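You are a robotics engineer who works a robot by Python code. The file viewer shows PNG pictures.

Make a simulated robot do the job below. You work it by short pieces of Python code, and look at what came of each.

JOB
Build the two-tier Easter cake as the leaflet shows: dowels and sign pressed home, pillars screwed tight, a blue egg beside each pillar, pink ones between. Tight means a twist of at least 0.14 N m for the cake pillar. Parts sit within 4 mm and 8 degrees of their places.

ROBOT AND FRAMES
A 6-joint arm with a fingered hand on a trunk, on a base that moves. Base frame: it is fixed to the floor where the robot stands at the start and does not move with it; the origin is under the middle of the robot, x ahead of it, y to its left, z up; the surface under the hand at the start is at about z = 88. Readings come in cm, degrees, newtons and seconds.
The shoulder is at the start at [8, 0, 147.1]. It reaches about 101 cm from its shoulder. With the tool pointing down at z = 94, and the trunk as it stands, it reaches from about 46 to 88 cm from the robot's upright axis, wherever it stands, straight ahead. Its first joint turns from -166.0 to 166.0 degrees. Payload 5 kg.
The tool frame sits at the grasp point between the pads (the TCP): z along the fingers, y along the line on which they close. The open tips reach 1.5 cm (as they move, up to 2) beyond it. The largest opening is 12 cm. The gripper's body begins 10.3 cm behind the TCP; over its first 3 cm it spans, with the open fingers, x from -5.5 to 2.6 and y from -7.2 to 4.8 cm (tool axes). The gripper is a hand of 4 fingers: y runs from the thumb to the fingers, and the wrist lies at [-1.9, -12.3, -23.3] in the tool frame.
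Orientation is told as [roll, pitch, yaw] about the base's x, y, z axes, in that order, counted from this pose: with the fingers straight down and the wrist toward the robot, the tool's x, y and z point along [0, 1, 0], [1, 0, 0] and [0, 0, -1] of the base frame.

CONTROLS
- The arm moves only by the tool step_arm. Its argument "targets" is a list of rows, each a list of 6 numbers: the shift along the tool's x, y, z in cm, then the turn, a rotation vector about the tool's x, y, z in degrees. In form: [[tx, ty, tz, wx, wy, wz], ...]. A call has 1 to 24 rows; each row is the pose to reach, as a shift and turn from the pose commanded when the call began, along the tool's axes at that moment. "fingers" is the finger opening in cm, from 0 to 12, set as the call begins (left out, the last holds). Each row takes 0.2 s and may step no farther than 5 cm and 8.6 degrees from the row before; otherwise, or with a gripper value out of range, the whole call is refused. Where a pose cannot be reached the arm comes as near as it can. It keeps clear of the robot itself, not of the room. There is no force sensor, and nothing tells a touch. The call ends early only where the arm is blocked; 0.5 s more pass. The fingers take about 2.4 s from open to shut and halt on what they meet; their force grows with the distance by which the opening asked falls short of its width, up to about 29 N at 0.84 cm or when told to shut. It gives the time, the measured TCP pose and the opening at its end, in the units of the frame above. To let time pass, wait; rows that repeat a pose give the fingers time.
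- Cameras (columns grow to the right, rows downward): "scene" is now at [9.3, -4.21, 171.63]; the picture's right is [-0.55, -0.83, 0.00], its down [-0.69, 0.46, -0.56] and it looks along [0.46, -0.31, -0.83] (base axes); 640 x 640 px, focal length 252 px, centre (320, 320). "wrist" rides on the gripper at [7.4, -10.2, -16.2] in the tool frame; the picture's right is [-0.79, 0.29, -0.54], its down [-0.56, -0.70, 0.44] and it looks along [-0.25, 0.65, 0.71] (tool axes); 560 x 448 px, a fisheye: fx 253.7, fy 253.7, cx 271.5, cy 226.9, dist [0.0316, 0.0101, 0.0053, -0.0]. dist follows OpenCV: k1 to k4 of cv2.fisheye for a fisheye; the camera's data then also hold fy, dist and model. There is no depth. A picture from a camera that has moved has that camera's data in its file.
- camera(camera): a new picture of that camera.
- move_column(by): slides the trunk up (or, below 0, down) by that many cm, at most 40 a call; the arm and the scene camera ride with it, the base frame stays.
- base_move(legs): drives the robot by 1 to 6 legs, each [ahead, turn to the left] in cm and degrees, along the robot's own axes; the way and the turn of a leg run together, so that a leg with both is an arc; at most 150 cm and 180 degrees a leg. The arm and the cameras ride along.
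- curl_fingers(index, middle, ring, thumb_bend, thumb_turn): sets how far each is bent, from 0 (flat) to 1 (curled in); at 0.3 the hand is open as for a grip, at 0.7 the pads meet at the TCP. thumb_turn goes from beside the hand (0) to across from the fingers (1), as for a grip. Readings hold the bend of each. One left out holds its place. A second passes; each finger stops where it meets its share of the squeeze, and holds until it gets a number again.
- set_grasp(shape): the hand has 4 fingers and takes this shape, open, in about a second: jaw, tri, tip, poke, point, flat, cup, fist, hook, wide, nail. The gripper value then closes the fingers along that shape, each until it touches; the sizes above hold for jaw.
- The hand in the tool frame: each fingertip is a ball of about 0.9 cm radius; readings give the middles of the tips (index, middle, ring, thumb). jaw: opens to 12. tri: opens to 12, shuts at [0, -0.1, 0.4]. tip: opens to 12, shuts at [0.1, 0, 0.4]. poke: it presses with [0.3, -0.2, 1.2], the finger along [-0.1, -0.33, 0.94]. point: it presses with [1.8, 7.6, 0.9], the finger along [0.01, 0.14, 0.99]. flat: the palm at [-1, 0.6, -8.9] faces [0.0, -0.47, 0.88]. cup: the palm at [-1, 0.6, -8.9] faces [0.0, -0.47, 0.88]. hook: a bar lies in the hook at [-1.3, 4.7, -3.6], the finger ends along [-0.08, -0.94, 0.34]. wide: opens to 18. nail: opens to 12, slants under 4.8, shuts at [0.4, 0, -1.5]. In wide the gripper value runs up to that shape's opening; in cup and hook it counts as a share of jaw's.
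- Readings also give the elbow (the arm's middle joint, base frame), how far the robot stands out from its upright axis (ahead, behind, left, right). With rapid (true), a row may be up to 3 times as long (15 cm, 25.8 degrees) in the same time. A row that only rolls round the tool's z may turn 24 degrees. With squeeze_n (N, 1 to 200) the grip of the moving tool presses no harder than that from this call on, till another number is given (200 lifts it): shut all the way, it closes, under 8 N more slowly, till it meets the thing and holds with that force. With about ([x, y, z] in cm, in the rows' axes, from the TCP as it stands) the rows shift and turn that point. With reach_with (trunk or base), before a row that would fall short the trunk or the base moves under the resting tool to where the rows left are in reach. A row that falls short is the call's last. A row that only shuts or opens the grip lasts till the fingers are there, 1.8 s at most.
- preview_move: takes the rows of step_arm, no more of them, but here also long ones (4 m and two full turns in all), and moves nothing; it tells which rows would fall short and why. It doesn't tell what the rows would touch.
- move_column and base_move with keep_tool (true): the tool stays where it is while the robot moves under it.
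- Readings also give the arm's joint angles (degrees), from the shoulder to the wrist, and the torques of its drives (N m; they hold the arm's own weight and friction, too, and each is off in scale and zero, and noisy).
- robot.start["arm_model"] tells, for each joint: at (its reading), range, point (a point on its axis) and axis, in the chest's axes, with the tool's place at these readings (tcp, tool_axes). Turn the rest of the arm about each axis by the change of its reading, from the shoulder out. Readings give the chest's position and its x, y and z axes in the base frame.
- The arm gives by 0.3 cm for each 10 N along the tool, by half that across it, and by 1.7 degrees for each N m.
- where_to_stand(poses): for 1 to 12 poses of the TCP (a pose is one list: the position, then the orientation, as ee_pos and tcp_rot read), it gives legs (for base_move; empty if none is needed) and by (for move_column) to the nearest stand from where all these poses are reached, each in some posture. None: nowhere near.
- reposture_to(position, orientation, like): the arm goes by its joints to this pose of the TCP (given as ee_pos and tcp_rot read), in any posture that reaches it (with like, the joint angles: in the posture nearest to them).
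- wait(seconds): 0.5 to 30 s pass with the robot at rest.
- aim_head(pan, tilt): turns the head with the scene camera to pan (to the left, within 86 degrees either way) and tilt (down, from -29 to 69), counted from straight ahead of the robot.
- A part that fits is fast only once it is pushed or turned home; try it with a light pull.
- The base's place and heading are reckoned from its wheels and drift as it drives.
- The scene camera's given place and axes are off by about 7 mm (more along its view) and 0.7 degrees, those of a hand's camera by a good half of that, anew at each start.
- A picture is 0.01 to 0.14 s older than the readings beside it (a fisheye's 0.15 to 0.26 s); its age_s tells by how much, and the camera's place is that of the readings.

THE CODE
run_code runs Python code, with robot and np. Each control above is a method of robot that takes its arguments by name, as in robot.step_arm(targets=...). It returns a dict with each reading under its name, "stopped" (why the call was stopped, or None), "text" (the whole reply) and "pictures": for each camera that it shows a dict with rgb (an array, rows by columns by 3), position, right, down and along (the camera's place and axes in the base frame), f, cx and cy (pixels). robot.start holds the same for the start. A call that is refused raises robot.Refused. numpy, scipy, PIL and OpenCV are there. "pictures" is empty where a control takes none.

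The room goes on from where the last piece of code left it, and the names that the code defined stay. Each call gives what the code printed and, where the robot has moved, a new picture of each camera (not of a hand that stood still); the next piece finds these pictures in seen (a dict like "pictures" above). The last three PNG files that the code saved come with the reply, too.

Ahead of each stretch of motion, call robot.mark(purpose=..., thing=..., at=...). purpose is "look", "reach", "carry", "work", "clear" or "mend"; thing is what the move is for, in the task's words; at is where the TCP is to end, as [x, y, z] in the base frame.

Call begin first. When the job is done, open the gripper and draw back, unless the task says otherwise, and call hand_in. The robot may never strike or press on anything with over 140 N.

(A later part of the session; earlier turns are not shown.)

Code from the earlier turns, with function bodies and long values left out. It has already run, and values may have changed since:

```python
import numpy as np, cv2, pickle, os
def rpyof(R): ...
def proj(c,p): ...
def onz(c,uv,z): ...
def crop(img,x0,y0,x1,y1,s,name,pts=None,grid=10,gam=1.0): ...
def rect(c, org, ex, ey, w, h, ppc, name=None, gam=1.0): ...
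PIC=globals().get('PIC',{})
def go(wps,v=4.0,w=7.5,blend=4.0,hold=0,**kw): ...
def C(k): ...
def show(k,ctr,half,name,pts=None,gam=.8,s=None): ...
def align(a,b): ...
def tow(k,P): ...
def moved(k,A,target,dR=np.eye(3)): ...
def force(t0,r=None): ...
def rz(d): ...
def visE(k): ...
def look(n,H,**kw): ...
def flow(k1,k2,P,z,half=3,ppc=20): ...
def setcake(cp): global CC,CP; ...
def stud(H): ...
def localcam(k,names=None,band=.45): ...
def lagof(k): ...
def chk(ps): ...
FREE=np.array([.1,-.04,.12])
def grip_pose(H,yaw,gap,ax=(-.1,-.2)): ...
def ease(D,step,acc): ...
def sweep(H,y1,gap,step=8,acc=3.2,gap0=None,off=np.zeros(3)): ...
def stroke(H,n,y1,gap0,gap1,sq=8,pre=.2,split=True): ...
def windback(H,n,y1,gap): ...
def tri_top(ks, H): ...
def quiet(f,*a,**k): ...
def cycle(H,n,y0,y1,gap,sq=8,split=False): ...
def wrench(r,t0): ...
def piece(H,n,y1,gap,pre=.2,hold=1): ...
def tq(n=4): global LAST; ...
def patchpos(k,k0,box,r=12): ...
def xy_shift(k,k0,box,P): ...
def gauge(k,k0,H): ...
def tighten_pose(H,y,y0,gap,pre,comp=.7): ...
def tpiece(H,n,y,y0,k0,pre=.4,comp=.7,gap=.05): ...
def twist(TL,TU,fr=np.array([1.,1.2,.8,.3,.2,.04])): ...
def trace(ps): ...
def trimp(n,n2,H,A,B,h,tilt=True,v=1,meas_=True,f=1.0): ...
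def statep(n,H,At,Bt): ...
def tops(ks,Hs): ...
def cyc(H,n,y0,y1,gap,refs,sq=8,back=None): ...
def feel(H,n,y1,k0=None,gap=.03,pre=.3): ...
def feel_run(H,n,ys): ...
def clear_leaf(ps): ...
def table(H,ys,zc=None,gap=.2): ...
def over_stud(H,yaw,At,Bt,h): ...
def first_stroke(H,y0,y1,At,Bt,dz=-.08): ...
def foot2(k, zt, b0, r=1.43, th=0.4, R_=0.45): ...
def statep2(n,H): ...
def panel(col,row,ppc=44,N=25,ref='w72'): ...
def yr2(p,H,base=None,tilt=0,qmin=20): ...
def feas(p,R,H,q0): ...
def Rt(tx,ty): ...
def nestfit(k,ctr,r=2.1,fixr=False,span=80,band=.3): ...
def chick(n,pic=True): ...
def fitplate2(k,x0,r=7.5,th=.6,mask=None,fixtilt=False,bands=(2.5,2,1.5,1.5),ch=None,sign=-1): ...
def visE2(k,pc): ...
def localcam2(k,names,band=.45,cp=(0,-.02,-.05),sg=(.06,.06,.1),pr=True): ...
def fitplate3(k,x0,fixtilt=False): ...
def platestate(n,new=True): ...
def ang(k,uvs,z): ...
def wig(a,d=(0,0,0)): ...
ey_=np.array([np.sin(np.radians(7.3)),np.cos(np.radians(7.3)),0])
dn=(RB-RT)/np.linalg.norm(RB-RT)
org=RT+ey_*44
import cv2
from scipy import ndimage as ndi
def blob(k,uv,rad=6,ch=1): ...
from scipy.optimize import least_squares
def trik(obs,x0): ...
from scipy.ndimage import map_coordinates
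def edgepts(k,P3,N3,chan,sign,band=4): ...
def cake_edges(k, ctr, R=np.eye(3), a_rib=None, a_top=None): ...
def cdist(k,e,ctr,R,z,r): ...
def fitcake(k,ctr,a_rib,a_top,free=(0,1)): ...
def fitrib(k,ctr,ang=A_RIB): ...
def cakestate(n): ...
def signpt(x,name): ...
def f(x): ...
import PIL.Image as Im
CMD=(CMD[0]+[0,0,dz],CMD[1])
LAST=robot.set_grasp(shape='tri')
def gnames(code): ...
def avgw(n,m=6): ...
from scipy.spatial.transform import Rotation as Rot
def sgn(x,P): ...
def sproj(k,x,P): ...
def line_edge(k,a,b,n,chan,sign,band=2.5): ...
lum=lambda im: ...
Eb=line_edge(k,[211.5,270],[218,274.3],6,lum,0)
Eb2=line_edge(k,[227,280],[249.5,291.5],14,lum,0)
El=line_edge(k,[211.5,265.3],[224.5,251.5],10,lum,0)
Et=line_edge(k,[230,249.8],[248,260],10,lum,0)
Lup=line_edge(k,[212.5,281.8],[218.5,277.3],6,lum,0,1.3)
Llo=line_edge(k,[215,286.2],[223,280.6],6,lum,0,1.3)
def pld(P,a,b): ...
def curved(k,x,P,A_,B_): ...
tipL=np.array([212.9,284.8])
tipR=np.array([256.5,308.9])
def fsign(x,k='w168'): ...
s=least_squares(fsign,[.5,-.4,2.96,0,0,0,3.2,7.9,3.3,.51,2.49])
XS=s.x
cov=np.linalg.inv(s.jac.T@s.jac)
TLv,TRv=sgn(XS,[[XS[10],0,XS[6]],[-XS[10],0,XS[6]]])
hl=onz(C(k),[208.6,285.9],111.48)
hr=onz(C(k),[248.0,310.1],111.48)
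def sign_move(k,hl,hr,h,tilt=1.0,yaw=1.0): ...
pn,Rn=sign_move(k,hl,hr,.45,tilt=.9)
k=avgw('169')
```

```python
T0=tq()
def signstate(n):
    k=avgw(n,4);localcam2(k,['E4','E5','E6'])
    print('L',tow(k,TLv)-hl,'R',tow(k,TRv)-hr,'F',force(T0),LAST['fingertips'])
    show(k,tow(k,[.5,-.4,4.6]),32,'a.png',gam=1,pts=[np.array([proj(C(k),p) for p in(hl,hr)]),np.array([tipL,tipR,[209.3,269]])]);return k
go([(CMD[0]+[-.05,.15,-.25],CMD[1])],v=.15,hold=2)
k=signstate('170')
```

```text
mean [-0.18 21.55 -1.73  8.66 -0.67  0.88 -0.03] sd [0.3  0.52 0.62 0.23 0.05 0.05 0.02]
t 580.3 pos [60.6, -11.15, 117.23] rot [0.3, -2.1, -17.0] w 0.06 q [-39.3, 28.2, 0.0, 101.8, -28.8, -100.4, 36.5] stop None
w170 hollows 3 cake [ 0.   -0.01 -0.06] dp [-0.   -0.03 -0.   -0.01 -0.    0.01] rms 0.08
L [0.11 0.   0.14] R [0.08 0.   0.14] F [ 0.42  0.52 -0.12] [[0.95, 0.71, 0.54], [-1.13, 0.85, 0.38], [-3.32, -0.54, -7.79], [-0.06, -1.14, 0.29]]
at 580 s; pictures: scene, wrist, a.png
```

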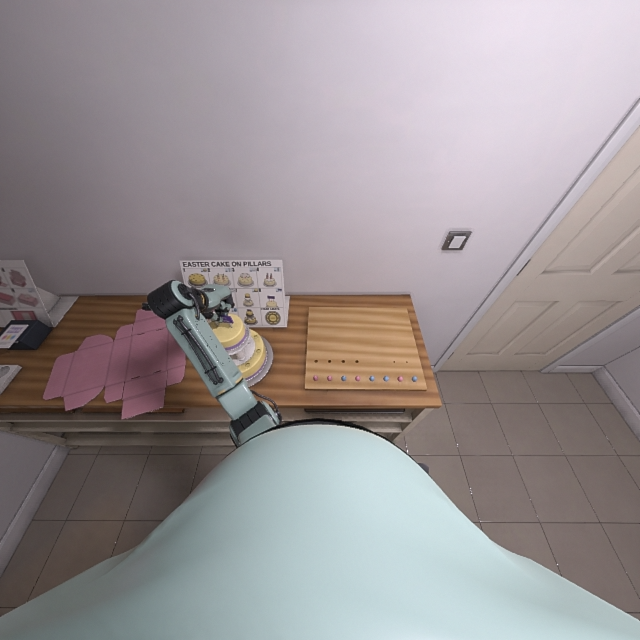

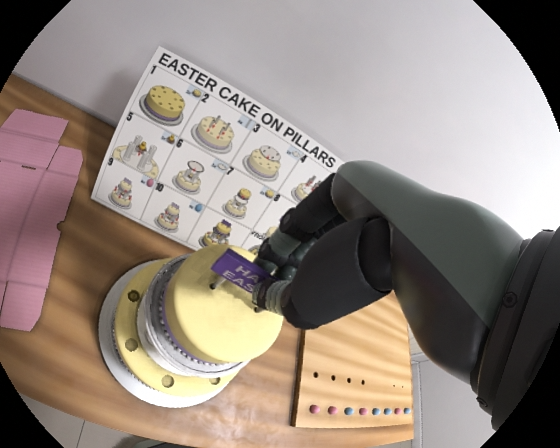

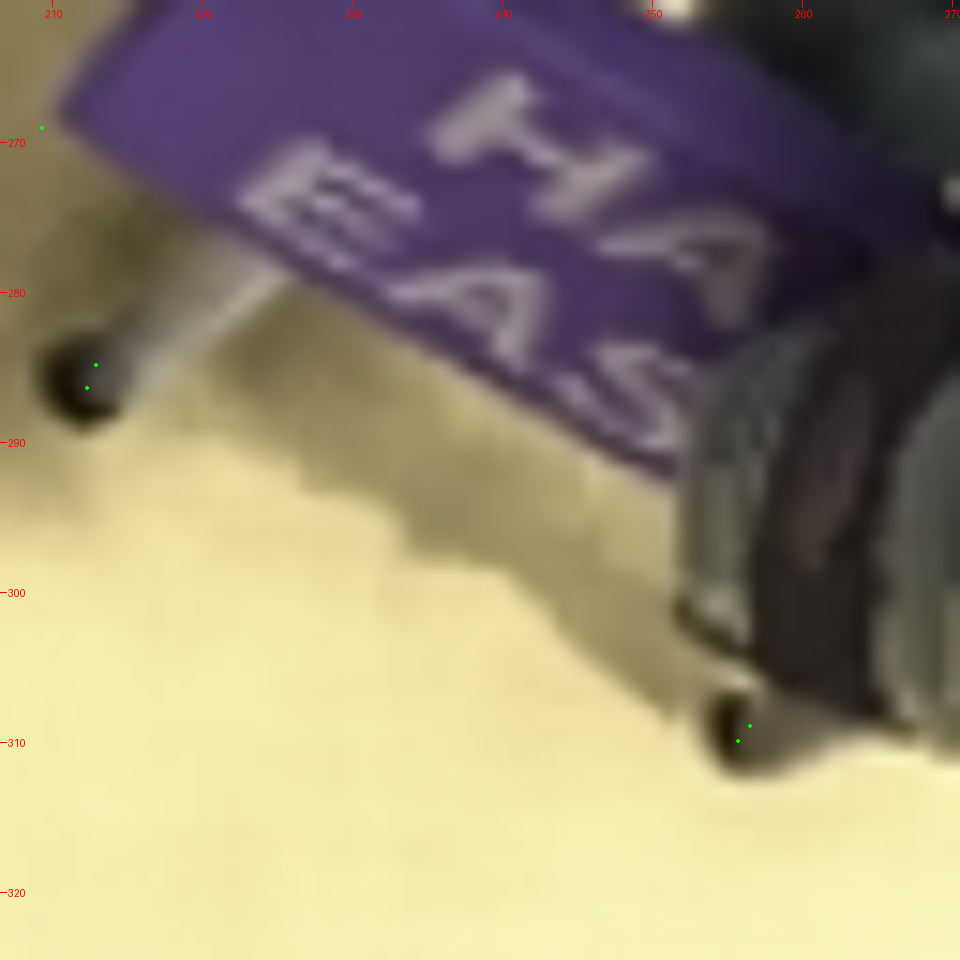

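```python
def shift(k1,k2,u,v,r=6,ch=2):
    a=C(k1)['rgb'].astype(float)[...,ch];b=C(k2)['rgb'].astype(float)[...,ch];yy,xx=np.mgrid[v-r:v+r+1,u-r:u+r+1]
    A_=ndi.gaussian_filter(a,.6)[yy,xx];bb=ndi.gaussian_filter(b,.6)
    def f_(p):
        B_=map_coordinates(bb,[yy+p[1],xx+p[0]],order=3);return ((B_-B_.mean())/B_.std()-(A_-A_.mean())/A_.std()).ravel()
    return least_squares(f_,[0.1,0.1],diff_step=None).x.round(2)
for k1,k2 in(('w164','w168'),('w168','w169'),('w169','w170')):
    print(k1,k2,[ (nm,shift(k1,k2,u,v,r,1)) for nm,u,v,r in(('H',240,270,5),('E',228,274,3),('A',238,281,3),('A2',253,277,3),('S',248,286,2),('thumb',260,294,6),('index',264,246,6))])
ims=[cv2.resize(C(k_)['rgb'][260:318,203:268],None,fx=9,fy=9,interpolation=cv2.INTER_CUBIC) for k_ in('w168','w169','w170','w164')]
Im.fromarray(np.vstack([np.hstack(ims[:2]),np.hstack(ims[2:])])).save('a.png')
```

```text
w164 w168 [('H', array([-0.09, -0.05])), ('E', array([-0.31,  0.38])), ('A', array([0.06, 0.06])), ('A2', array([-0.15, -0.26])), ('S', array([-0.25,  0.15])), ('thumb', array([-0.25, -0.41])), ('index', array([ 0.29, -1.23]))]
w168 w169 [('H', array([-0.02,  0.05])), ('E', array([-0.  ,  0.02])), ('A', array([-0.12,  0.06])), ('A2', array([-0.11,  0.1 ])), ('S', array([0.  , 0.02])), ('thumb', array([ 0.02, -0.13])), ('index', array([ 0.28, -0.7 ]))]
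w169 w170 [('H', array([ 0.28, -0.53])), ('E', array([ 0.55, -0.41])), ('A', array([ 0.5 , -0.23])), ('A2', array([ 0.29, -0.37])), ('S', array([ 0.45, -0.02])), ('thumb', array([0.06, 0.13])), ('index', array([1.4 , 0.26]))]
at 580 s; pictures: a.png
```

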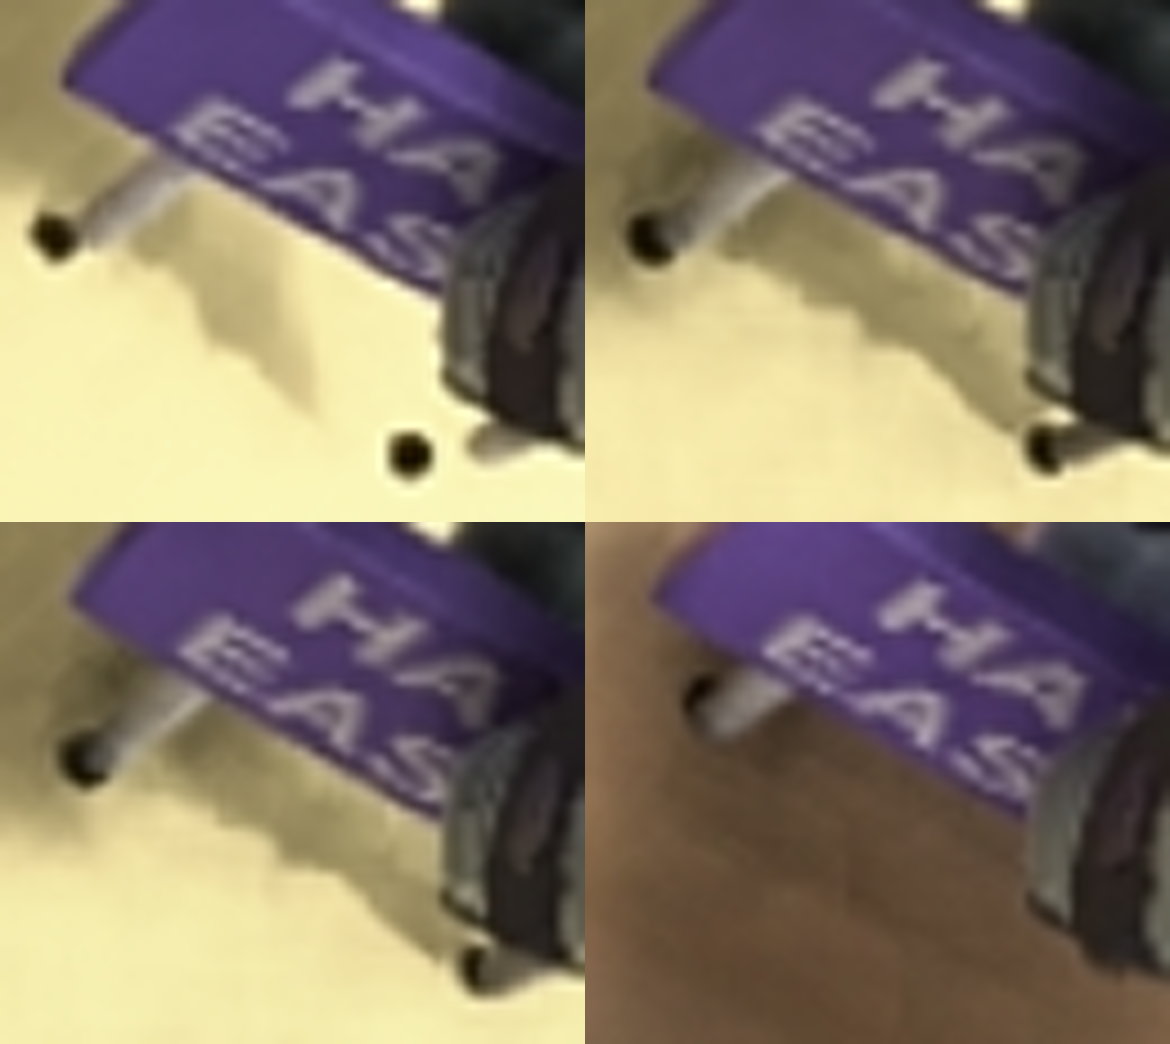

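```python
go([(CMD[0]+[-.03,.02,-.35],CMD[1])],v=.15,hold=2)
k=signstate('171')
print([(nm,shift('w170',k,u,v,r,1)) for nm,u,v,r in(('H',240,270,5),('E',228,274,3),('S',248,286,2),('thumb',260,294,6))])
```

```text
t 581.4 pos [60.62, -11.0, 116.76] rot [0.4, -2.1, -16.9] w 0.06 q [-39.4, 28.0, 0.0, 101.4, -28.8, -99.9, 36.8] stop None
w171 hollows 3 cake [ 0.02  0.02 -0.04] dp [-0.04 -0.08  0.1  -0.04  0.   -0.02] rms 0.11
L [ 0.11  0.15 -0.23] R [ 0.09  0.15 -0.22] F [-0.63  0.25  0.38] [[0.95, 0.71, 0.54], [-1.13, 0.85, 0.38], [-3.32, -0.54, -7.79], [-0.06, -1.14, 0.29]]
[('H', array([-0.02,  0.46])), ('E', array([-0.1 ,  0.45])), ('S', array([0.17, 0.35])), ('thumb', array([0.08, 0.12]))]
at 581 s; pictures: scene, wrist, a.png
```

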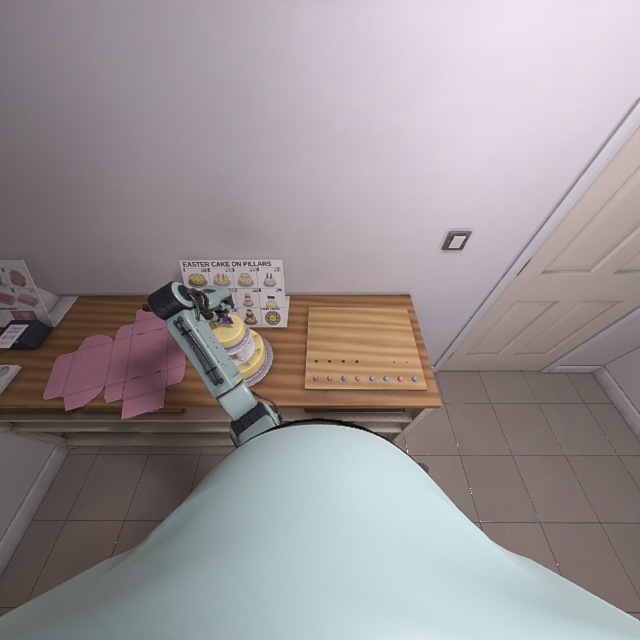

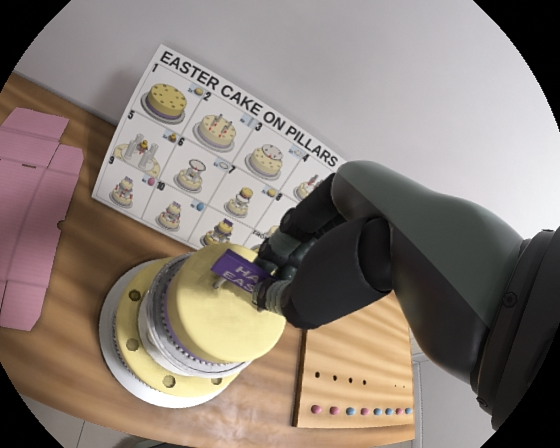

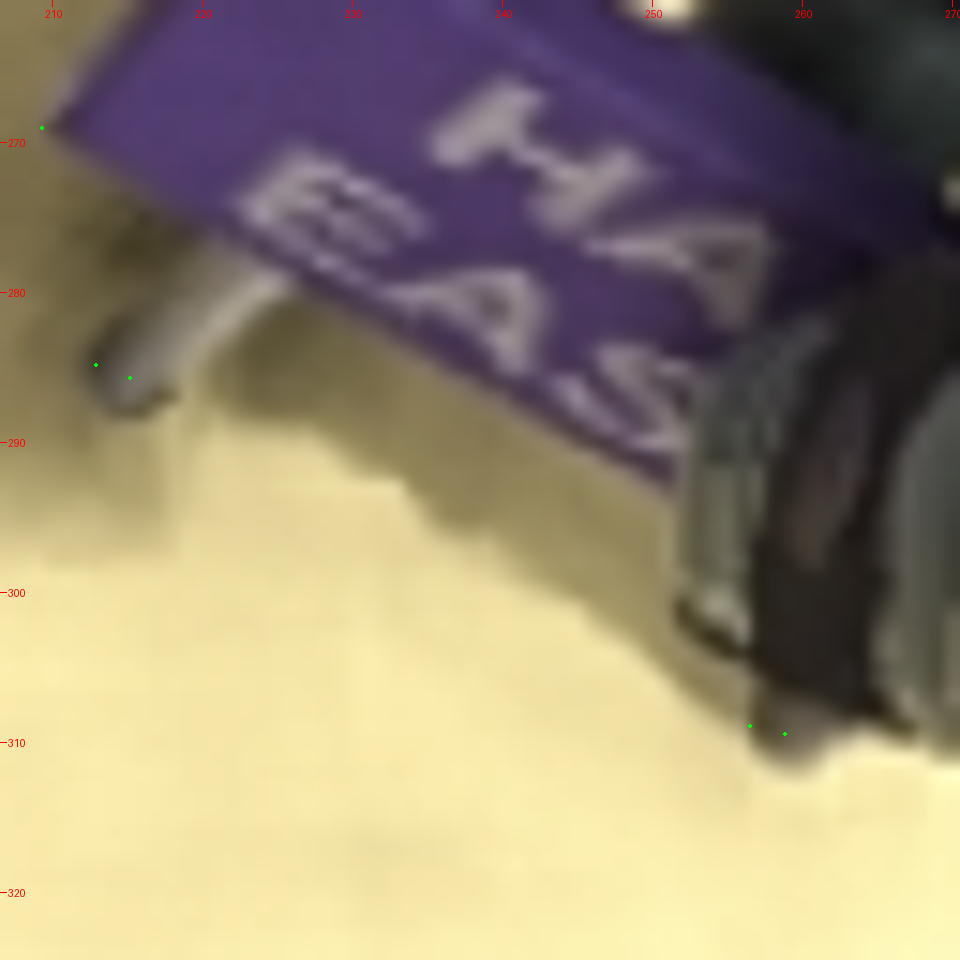

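```python
robot.mark(purpose="work",thing="sign",at=[60.5,-11.1,115.8])
go([(CMD[0]+[-.13,-.16,-.6],CMD[1])],v=.2,hold=2)
k=signstate('172')
print([(nm,shift('w170',k,u,v,r,1)) for nm,u,v,r in(('H',240,270,5),('E',228,274,3),('S',248,286,2),('thumb',260,294,6))])
```

```text
t 582.7 pos [60.33, -11.19, 116.27] rot [0.5, -2.1, -16.9] w 0.06 q [-39.5, 27.4, 0.0, 101.4, -28.8, -99.3, 37.2] stop None
w172 hollows 3 cake [-0.03  0.02 -0.02] dp [ 0.06 -0.08 -0.06 -0.04 -0.03 -0.02] rms 0.07
L [-0.04  0.06 -0.83] R [-0.07  0.05 -0.84] F [ 0.77 -0.19  1.55] [[0.95, 0.71, 0.54], [-1.13, 0.85, 0.38], [-3.32, -0.54, -7.79], [-0.06, -1.14, 0.29]]
[('H', array([0.15, 0.5 ])), ('E', array([0.04, 0.21])), ('S', array([ 0.09, -0.02])), ('thumb', array([0.21, 0.79]))]
at 583 s; pictures: scene, wrist, a.png
```

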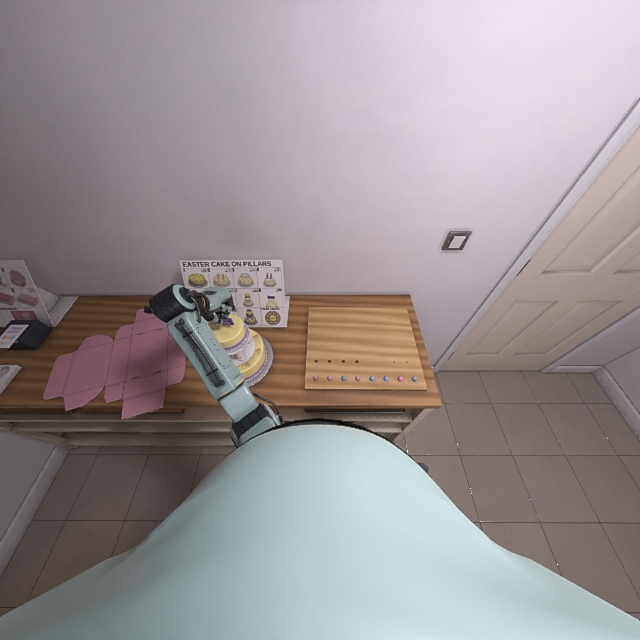

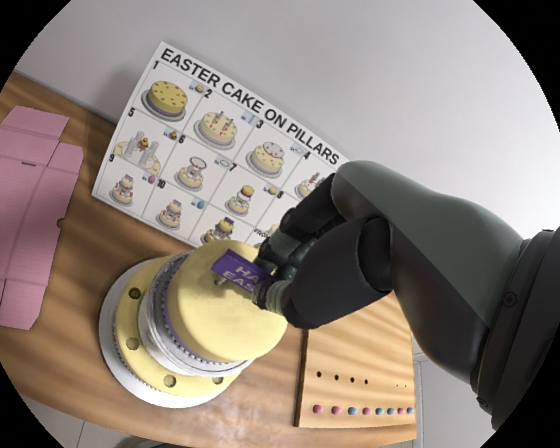

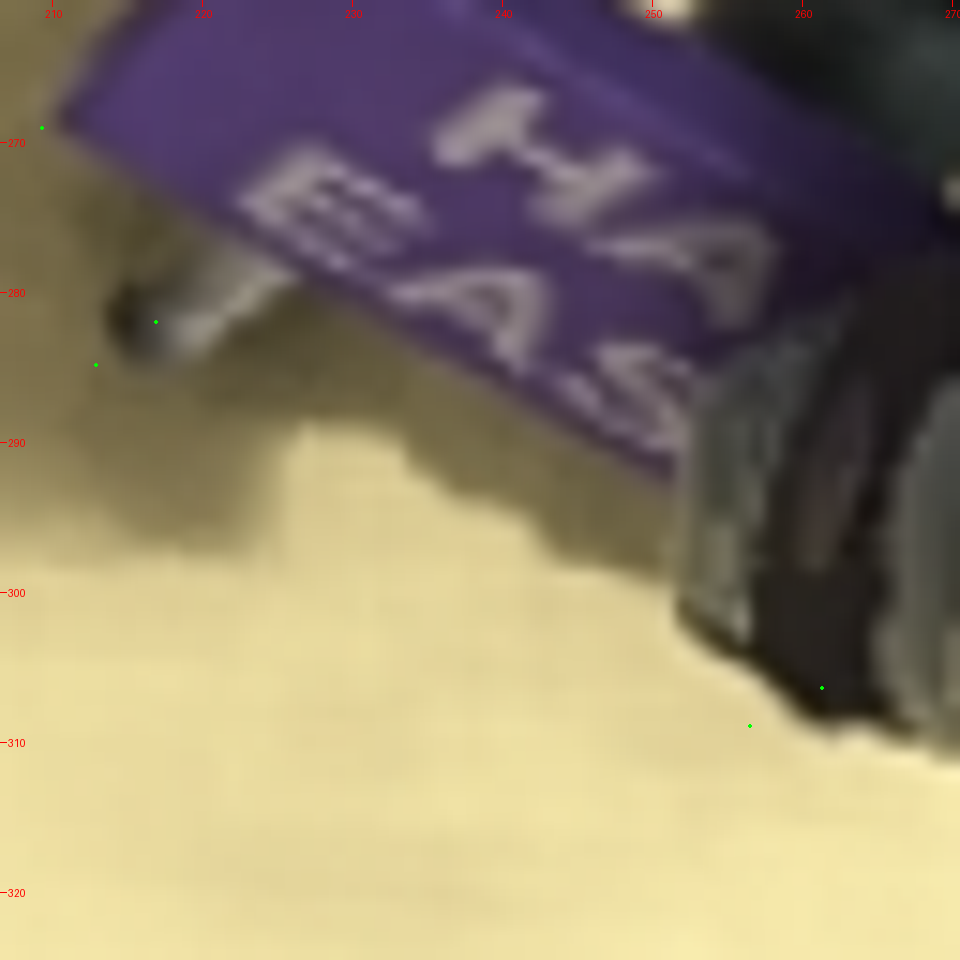

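```python
go([(CMD[0]+[0,-.03,-.6],CMD[1])],v=.2,hold=2)
k=signstate('173')
print([(nm,shift('w170',k,u,v,r,1)) for nm,u,v,r in(('H',240,270,5),('E',228,274,3),('S',248,286,2),('thumb',260,294,6))])
```

```text
t 584.0 pos [60.39, -11.34, 116.05] rot [0.7, -2.4, -17.1] w 0.0 q [-39.3, 27.2, 0.0, 101.3, -28.7, -98.9, 37.4] stop None
w173 hollows 3 cake [-0.02 -0.   -0.05] dp [ 0.04 -0.04  0.04 -0.02 -0.03 -0.  ] rms 0.02
L [ 0.02 -0.06 -0.95] R [-0.02 -0.06 -0.98] F [-0.73 -0.07  7.82] [[1.3, 0.7, 0.55], [-1.13, 0.85, 0.38], [-3.32, -0.54, -7.79], [0.09, -1.11, 0.26]]
[('H', array([-0.33, -0.17])), ('E', array([-0.63, -0.2 ])), ('S', array([-0.53, -0.33])), ('thumb', array([-0.17, -0.66]))]
at 584 s; pictures: scene, wrist, a.png
```

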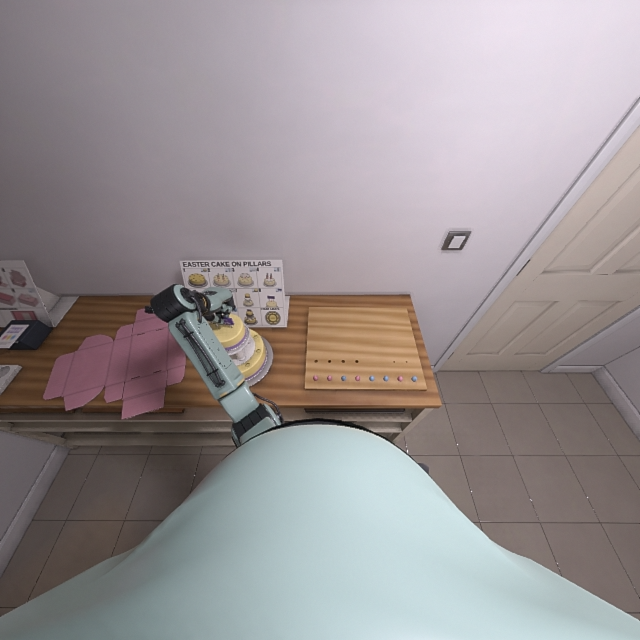

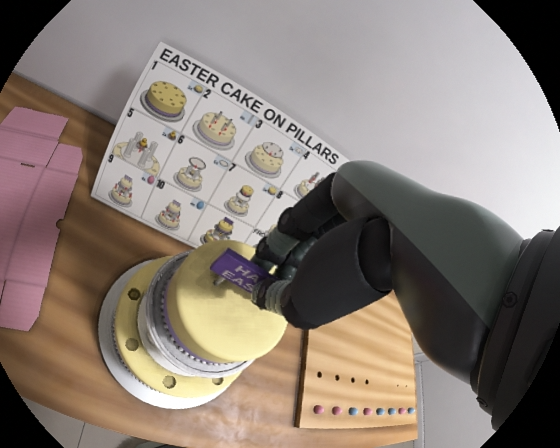

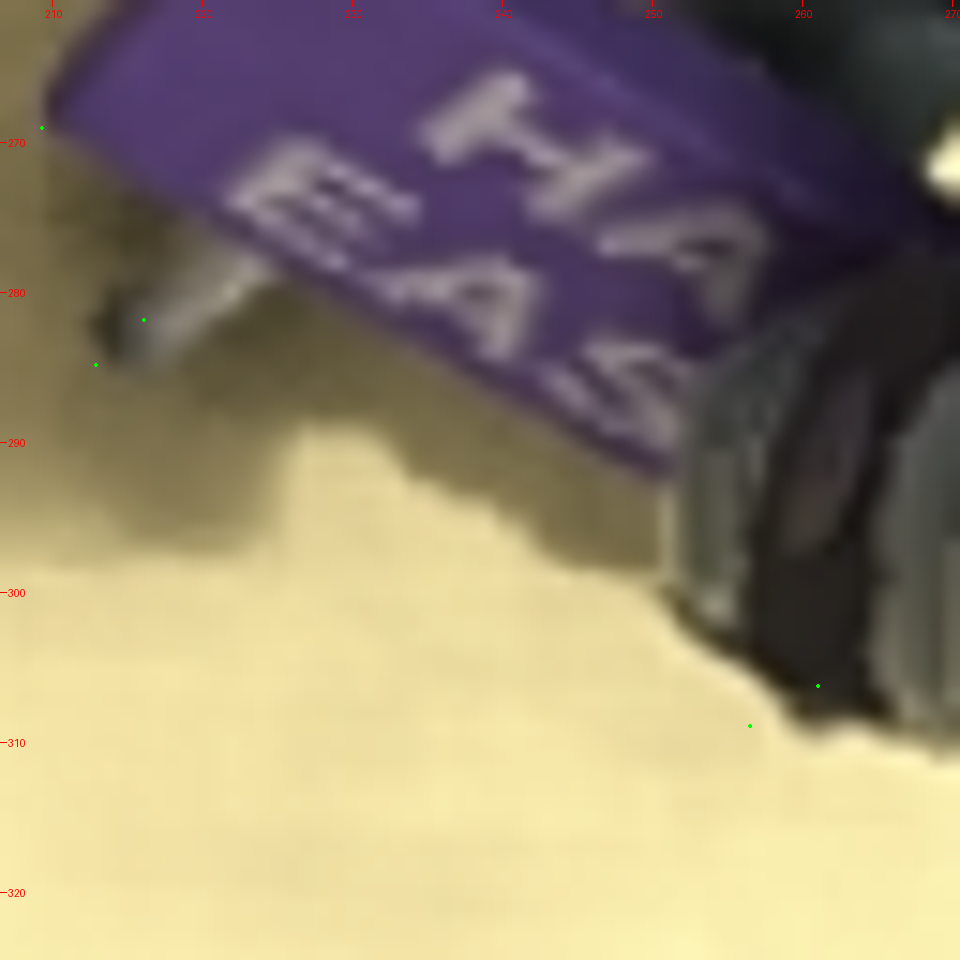

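```python
def rotc(rx,ry): return Rot.from_euler('xy',[rx,ry],degrees=True).as_matrix()
def signdepth(k):
    # sign's bottom-left corner and hole seen in one picture
    sh=np.mean([shift('w168',k,u,v,r,1) for u,v,r in((240,270,5),(228,274,3),(238,281,3))],0);return sh
go([(CMD[0]+[-.08,.16,-.7],rotc(-.35,.45)@CMD[1])],v=.25,hold=2,squeeze_n=200)
k=signstate('174');print(signdepth('w172'),signdepth('w173'),signdepth(k))
```

```text
t 585.1 pos [60.42, -11.22, 116.03] rot [0.7, -2.4, -17.1] w 0.1 q [-39.6, 27.2, 0.0, 100.8, -28.9, -98.5, 37.8] stop None
w174 hollows 3 cake [-0.01  0.01 -0.05] dp [ 0.02 -0.06  0.02 -0.03 -0.01 -0.  ] rms 0.02
L [ 0.02  0.06 -1.04] R [-0.03  0.06 -1.06] F [-0.71 -2.64 20.24] [[1.08, 0.81, 0.54], [-1.07, 0.78, 0.36], [-3.32, -0.54, -7.79], [0.01, -0.97, 0.24]]
[ 0.49 -0.07] [-0.21 -0.59] [ 1.31 -1.31]
at 585 s; pictures: scene, wrist, a.png
```

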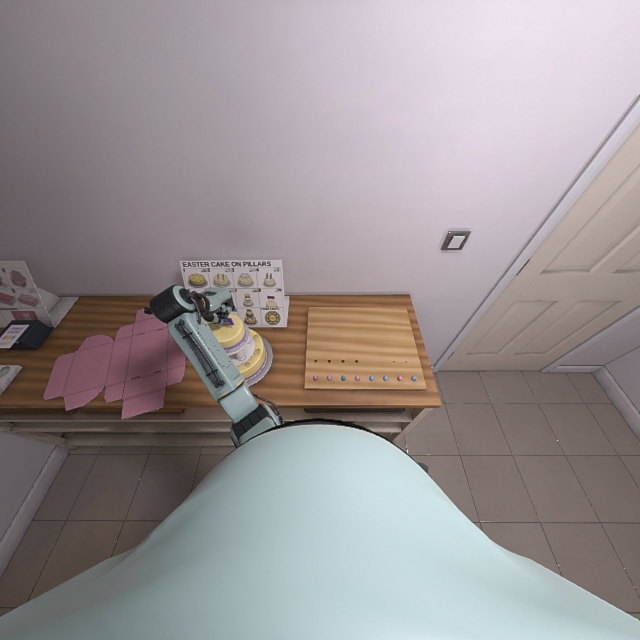

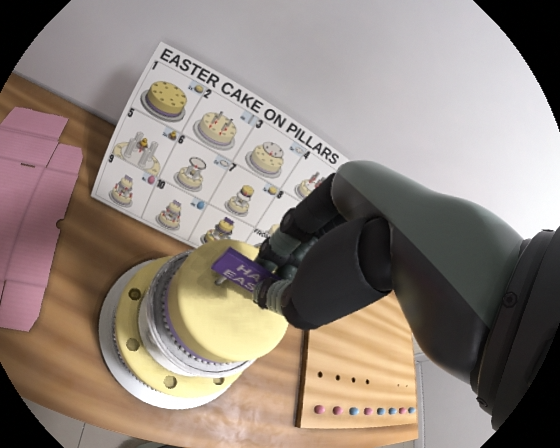

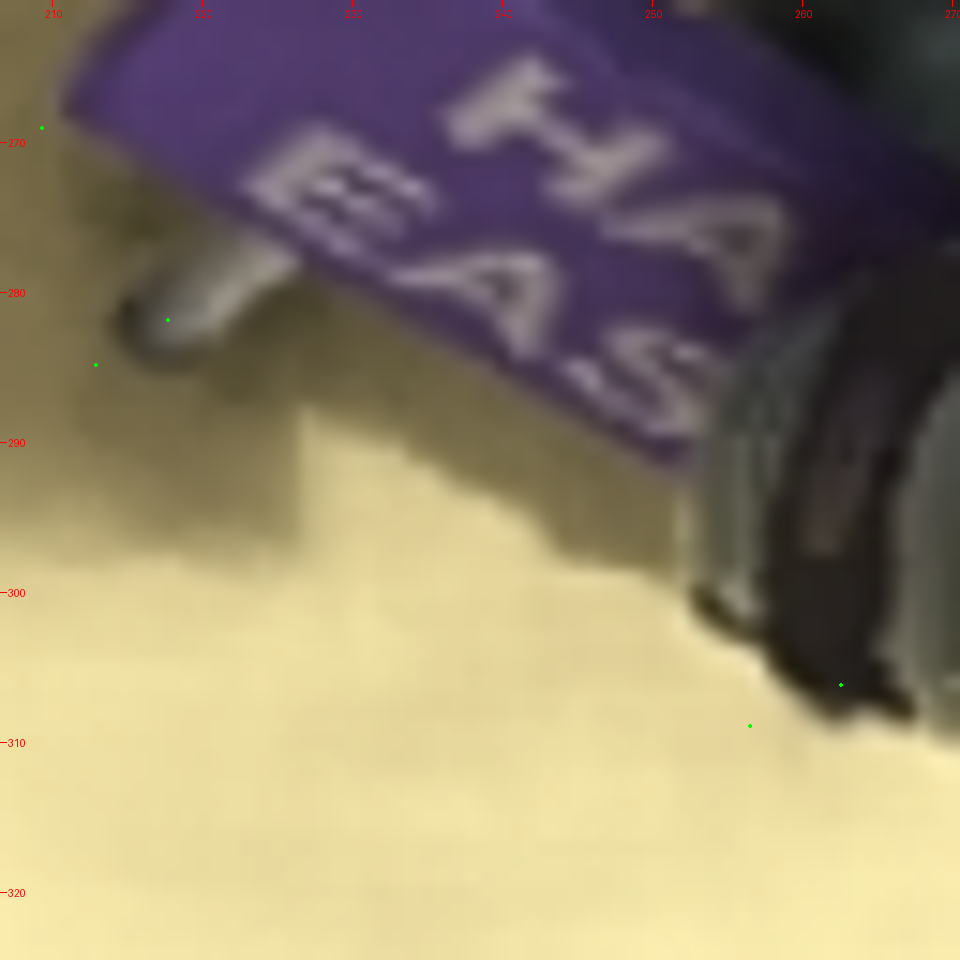

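```python
def lf(k,x0,y0,w,h,ppc=60): 
    return rect(C(k),org+ey_*1-dn*1-ey_*x0+dn*y0,-ey_,dn,w,h,ppc)
out=lf('w102a',25,21.5,8,6);print(type(out),getattr(out,'shape',None))
rows=[]
for (x0,y0) in((25,21.5),(35,15)):
    rows.append(np.hstack([np.asarray(lf(k_,x0,y0,8,6,50)) for k_ in('w102a','w103a','w144')]))
    rows.append(np.hstack([np.asarray(lf(k_,x0,y0,8,6,50)) for k_ in('w106','w141','w104_2')]))
Im.fromarray(np.vstack(rows).astype(np.uint8)).save('a.png')
```

```text
<class 'numpy.ndarray'> (360, 480, 3)
at 585 s; pictures: a.png
```

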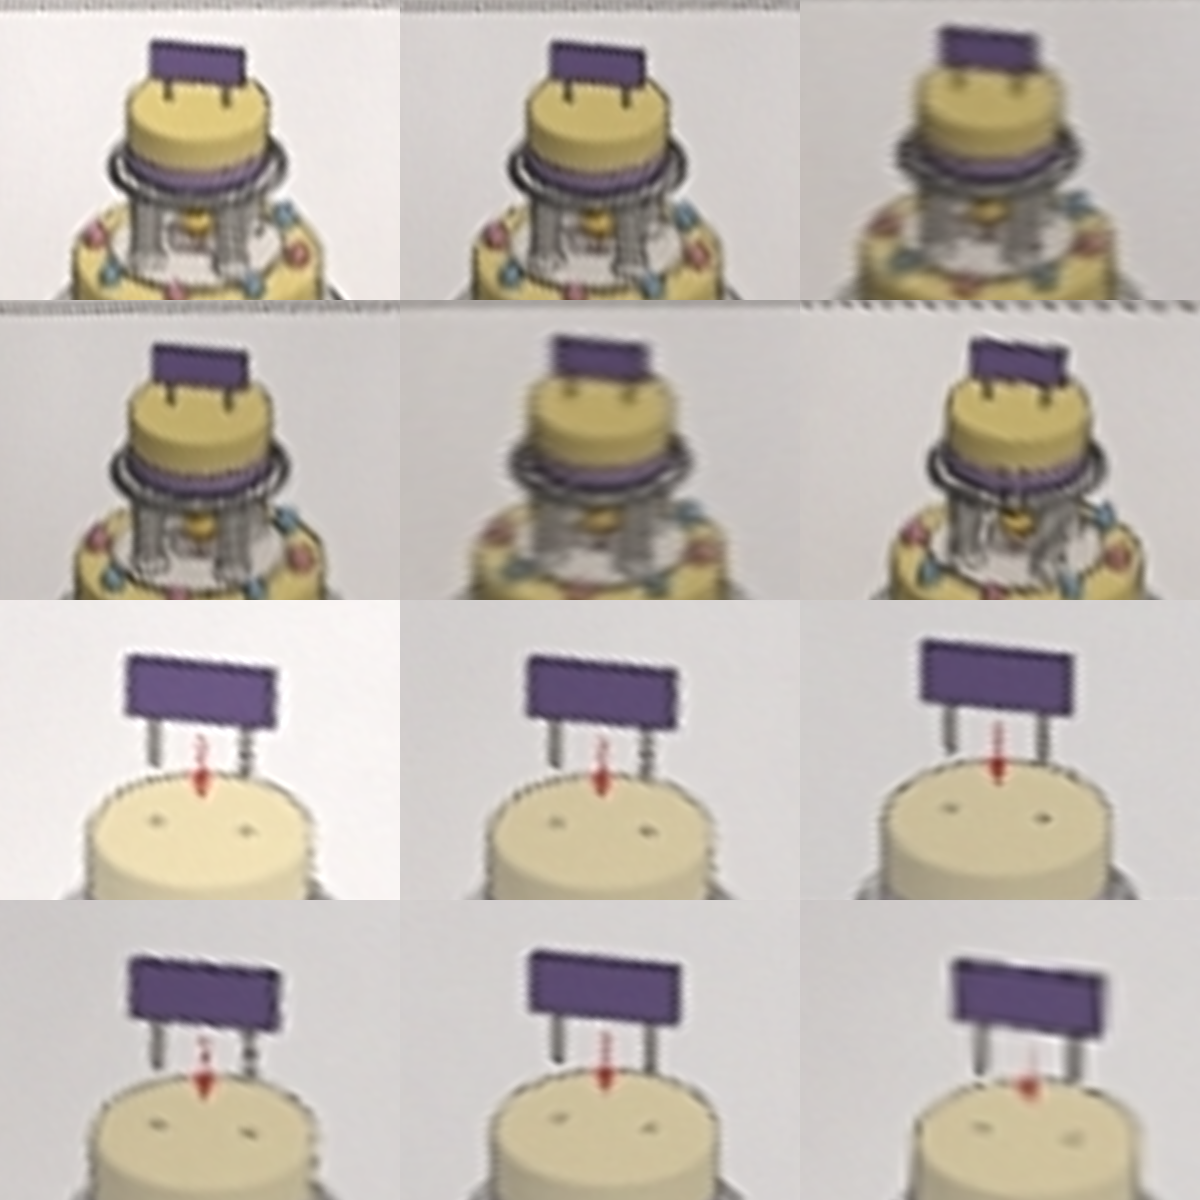

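```python
def signz(k):
    # height of the board's bottom-left corner above the cake, from letters' shift in the hand and hand pose
    sh=signdepth(k);P=sgn(XS,[1.8,-.25,-1.2])[0];u0=np.array(proj(C(k),tow(k,P)));Pw=tow(k,P)
    n_=np.r_[(hl-hr)[1],-(hl-hr)[0],0];n_/=np.linalg.norm(n_);u_=np.array([-n_[1],n_[0],0]);c_=(hl+hr)/2
    f_=lambda y:np.array(proj(C(k),c_+u_*y[0]-n_*.25+[0,0,y[1]]))-(u0+sh)
    y=least_squares(f_,[1.8,3.]).x;return y[0]-1.8,y[1]-1.2
for k_ in('w171','w172','w173','w174'): print(k_,np.round(signz(k_),2))
go([(CMD[0]+[-.08,.08,-.7],rotc(-.3,.4)@CMD[1])],v=.25,hold=2)
k=signstate('175');print(signdepth(k),np.round(signz(k),2))
```

```text
w171 [0.2 2.7]
w172 [-0.01  1.91]
w173 [0.   1.93]
w174 [0.07 1.99]
t 586.2 pos [60.34, -11.03, 115.88] rot [0.4, -2.7, -17.2] w 0.13 q [-39.7, 27.3, 0.0, 100.3, -29.3, -98.2, 38.0] stop None
w175 hollows 3 cake [-0.02  0.01 -0.07] dp [ 0.05 -0.07 -0.   -0.03 -0.02  0.01] rms 0.03
L [-0.01  0.06 -1.13] R [-0.06  0.06 -1.13] F [-0.91 -2.35 30.92] [[1.08, 0.81, 0.54], [-0.98, 0.83, 0.41], [-3.32, -0.54, -7.79], [0.01, -0.97, 0.24]]
[ 1.26 -1.18] [0.05 1.8 ]
at 586 s; pictures: scene, wrist, a.png
```

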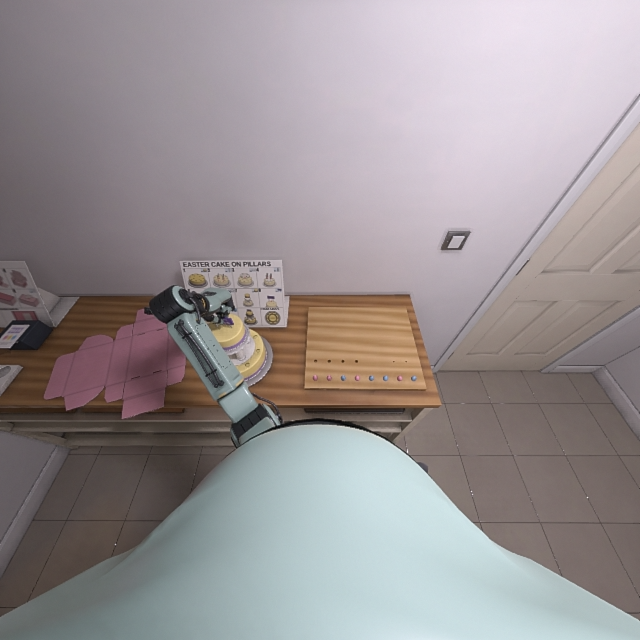

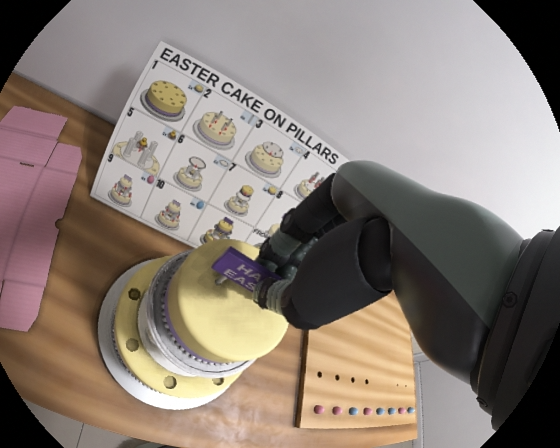

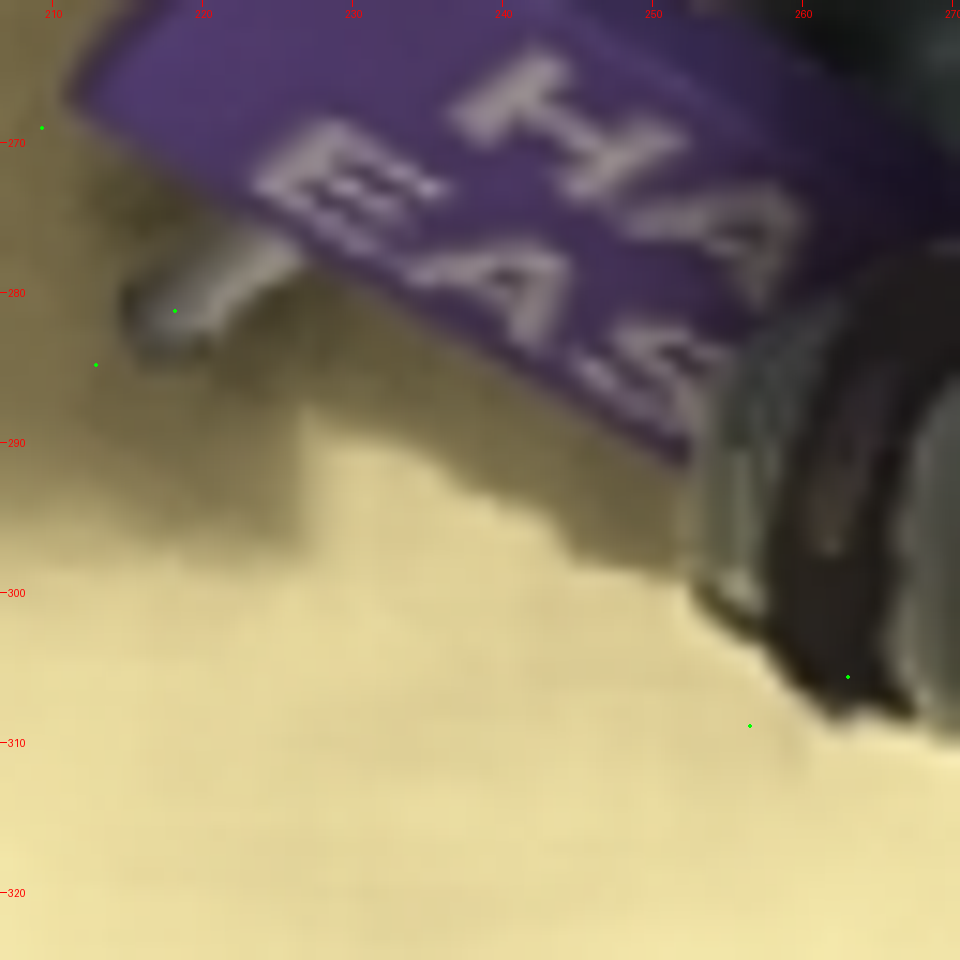

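```python
def stack(x0,y0,w,h,ref,ppc=60,minres=5.5):
    R_=lf(ref,x0,y0,w,h,ppc).astype(np.float32);g0_=cv2.GaussianBlur(cv2.cvtColor(R_,cv2.COLOR_RGB2GRAY),(0,0),4);acc=[];used_=[]
    P=org+ey_*1-dn*1-ey_*(x0+w/2)+dn*(y0+h/2)
    for k_ in PIC:
        if k_[0]!='w':continue
        try:
            c=C(k_);a=np.array(proj(c,P));J=np.c_[np.array(proj(c,P-ey_))-a,np.array(proj(c,P+dn))-a]
            if not(25<a[0]<535 and 25<a[1]<425) or np.linalg.norm(J[:,1])<minres or np.linalg.norm(J[:,0])<4.5:continue
            I_=lf(k_,x0-1,y0-1,w+2,h+2,ppc).astype(np.float32);g_=cv2.GaussianBlur(cv2.cvtColor(I_,cv2.COLOR_RGB2GRAY),(0,0),4)
            m_=cv2.matchTemplate(g_,g0_,cv2.TM_CCOEFF_NORMED);_,mx,_,loc=cv2.minMaxLoc(m_)
            if mx<.85:continue
            Wm=np.array([[1,0,loc[0]],[0,1,loc[1]]],np.float32)
            cc,Wm=cv2.findTransformECC(g0_,g_,Wm,cv2.MOTION_AFFINE,(3,60,1e-6))
            if cc<.97:continue
            O=cv2.warpAffine(I_,Wm,R_.shape[1::-1],flags=cv2.INTER_CUBIC|cv2.WARP_INVERSE_MAP);O*=np.percentile(R_,85,axis=(0,1))/np.percentile(O,85,axis=(0,1))
            acc.append(O);used_.append((k_,round(float(np.linalg.norm(J[:,1])),1)))
        except Exception as e_: pass
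    print(used_);return np.mean(acc,0)
S11=stack(25.8,21.9,6.4,7.5,'w102a',ppc=120,minres=6.5);S8=stack(35.6,15.4,6.8,6.2,'w102a',ppc=120,minres=6.5)
def sharp(I_): return np.clip(I_+.8*(I_-cv2.GaussianBlur(I_,(0,0),10)),0,255).astype(np.uint8)
Im.fromarray(sharp(S11)).save('a.png');Im.fromarray(sharp(S8)).save('b.png')
```

```text
[('w6', 6.7), ('w14', 6.8), ('w15', 7.3), ('w28', 7.2), ('w56', 6.6), ('w58', 6.5), ('w60', 6.5), ('w62a', 6.5), ('w63a', 6.6), ('w660', 7.0), ('w69', 6.5), ('w74', 6.5), ('w84', 7.0), ('w85a', 7.1), ('w86a', 7.0), ('w87a', 7.1), ('w88a', 7.1), ('w89_0', 6.6), ('w100a', 7.1), ('w100b', 7.0), ('w101a', 7.0), ('w102a', 7.0), ('w103a', 7.0), ('w104_0', 6.6), ('w104_1', 7.0), ('w104_2', 7.2), ('w105', 7.1), ('w106', 7.2), ('w116a', 7.0), ('w117a', 7.0), ('w118a', 7.0), ('w119a', 7.0), ('w120a', 7.0), ('w122', 6.6), ('w123', 6.6), ('w141', 7.5), ('w144', 7.5)]
[('w2', 6.9), ('w6', 7.3), ('w53', 7.1), ('w56', 6.8), ('w58', 6.7), ('w60', 6.7), ('w62a', 6.7), ('w63a', 6.8), ('w661', 7.1), ('w671', 6.7), ('w68', 6.7), ('w69', 6.7), ('w84', 7.1), ('w85a', 7.1), ('w86a', 7.0), ('w87a', 7.1), ('w88a', 7.1), ('w100a', 8.2), ('w101a', 8.3), ('w102a', 8.4), ('w103a', 8.4), ('w104_1', 7.0), ('w104_2', 7.5), ('w105', 8.1), ('w106', 8.2), ('w116a', 6.8), ('w117a', 6.8), ('w118a', 6.8), ('w119a', 6.8), ('w120a', 6.8), ('w133', 7.1), ('w134', 7.1), ('w139', 7.3), ('w140', 7.3), ('w141', 8.8), ('w144', 8.9)]
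at 586 s; pictures: a.png, b.png
```

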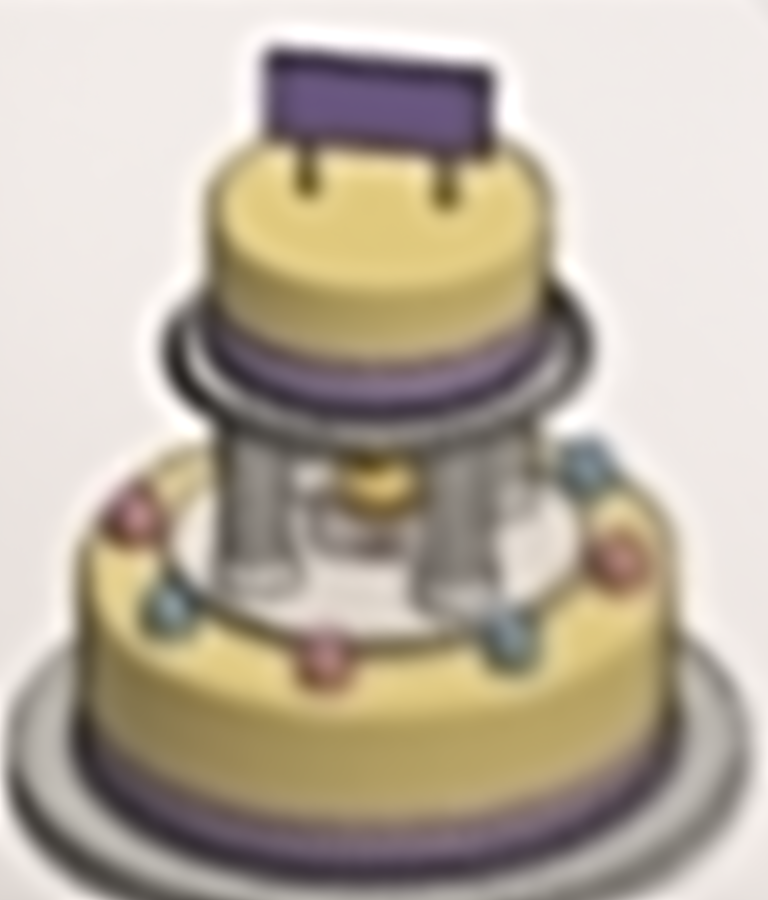

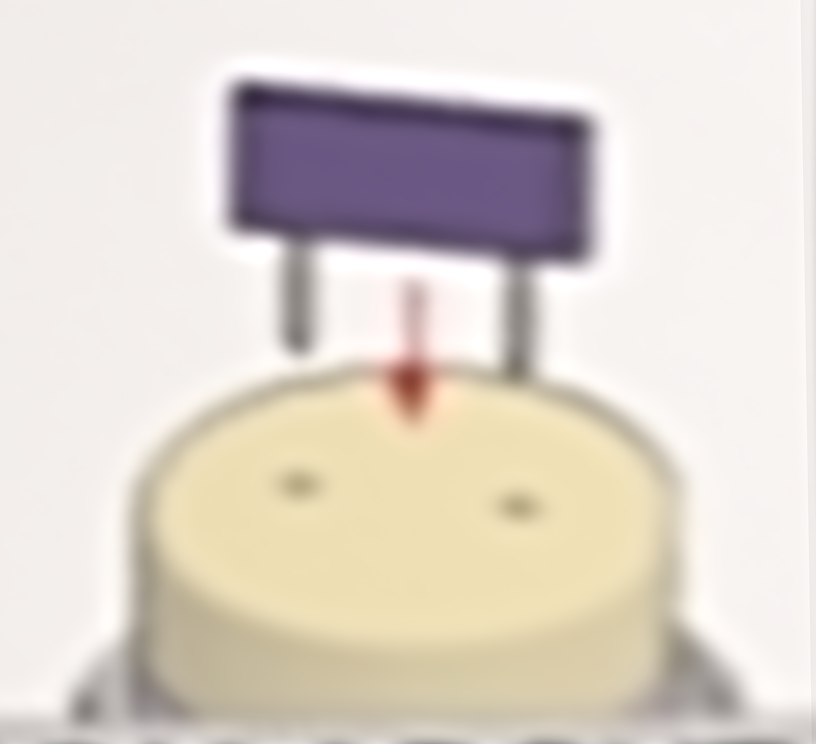

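```python
def gapmeas(k):
    # board's bottom edge and left leg's hole in the same picture
    e1=line_edge(k,[228,279.3],[249.5,290.7],14,lambda im:im[...,0]+im[...,1]-1.6*im[...,2],0,band=3.5)
    n_=np.r_[(hl-hr)[1],-(hl-hr)[0],0];n_/=np.linalg.norm(n_);c_=(hl+hr)/2-n_*.25;zs=[]
    u_=np.array([-n_[1],n_[0],0])
    for p in e1:
        y=least_squares(lambda y:np.array(proj(C(k),c_+u_*y[0]+[0,0,y[1]]))-p,[1.,2.]).x;zs.append(y[1])
    return round(float(np.median(zs)),2)
print([(k_,gapmeas(k_)) for k_ in('w171','w172','w173','w174','w175')])
go([(CMD[0]+[-.07,.06,-.7],rotc(-.25,.45)@CMD[1])],v=.25,hold=2)
k=signstate('176');print(gapmeas(k))
```

```text
[('w171', 2.65), ('w172', 1.87), ('w173', 1.83), ('w174', 1.9), ('w175', 1.84)]
t 587.5 pos [60.33, -11.12, 115.95] rot [0.1, -2.3, -16.9] w 0.14 q [-39.8, 27.4, 0.0, 100.0, -29.3, -98.4, 37.7] stop None
w176 hollows 3 cake [ 0.01  0.01 -0.02] dp [-0.02 -0.07  0.02 -0.03  0.   -0.03] rms 0.05
L [-0.12  0.07 -1.18] R [-0.16  0.07 -1.15] F [ 1.1  -2.46 39.13] [[1.08, 0.81, 0.54], [-0.98, 0.83, 0.41], [-3.32, -0.54, -7.79], [0.01, -0.97, 0.24]]
1.83
at 588 s; pictures: scene, wrist, a.png
```

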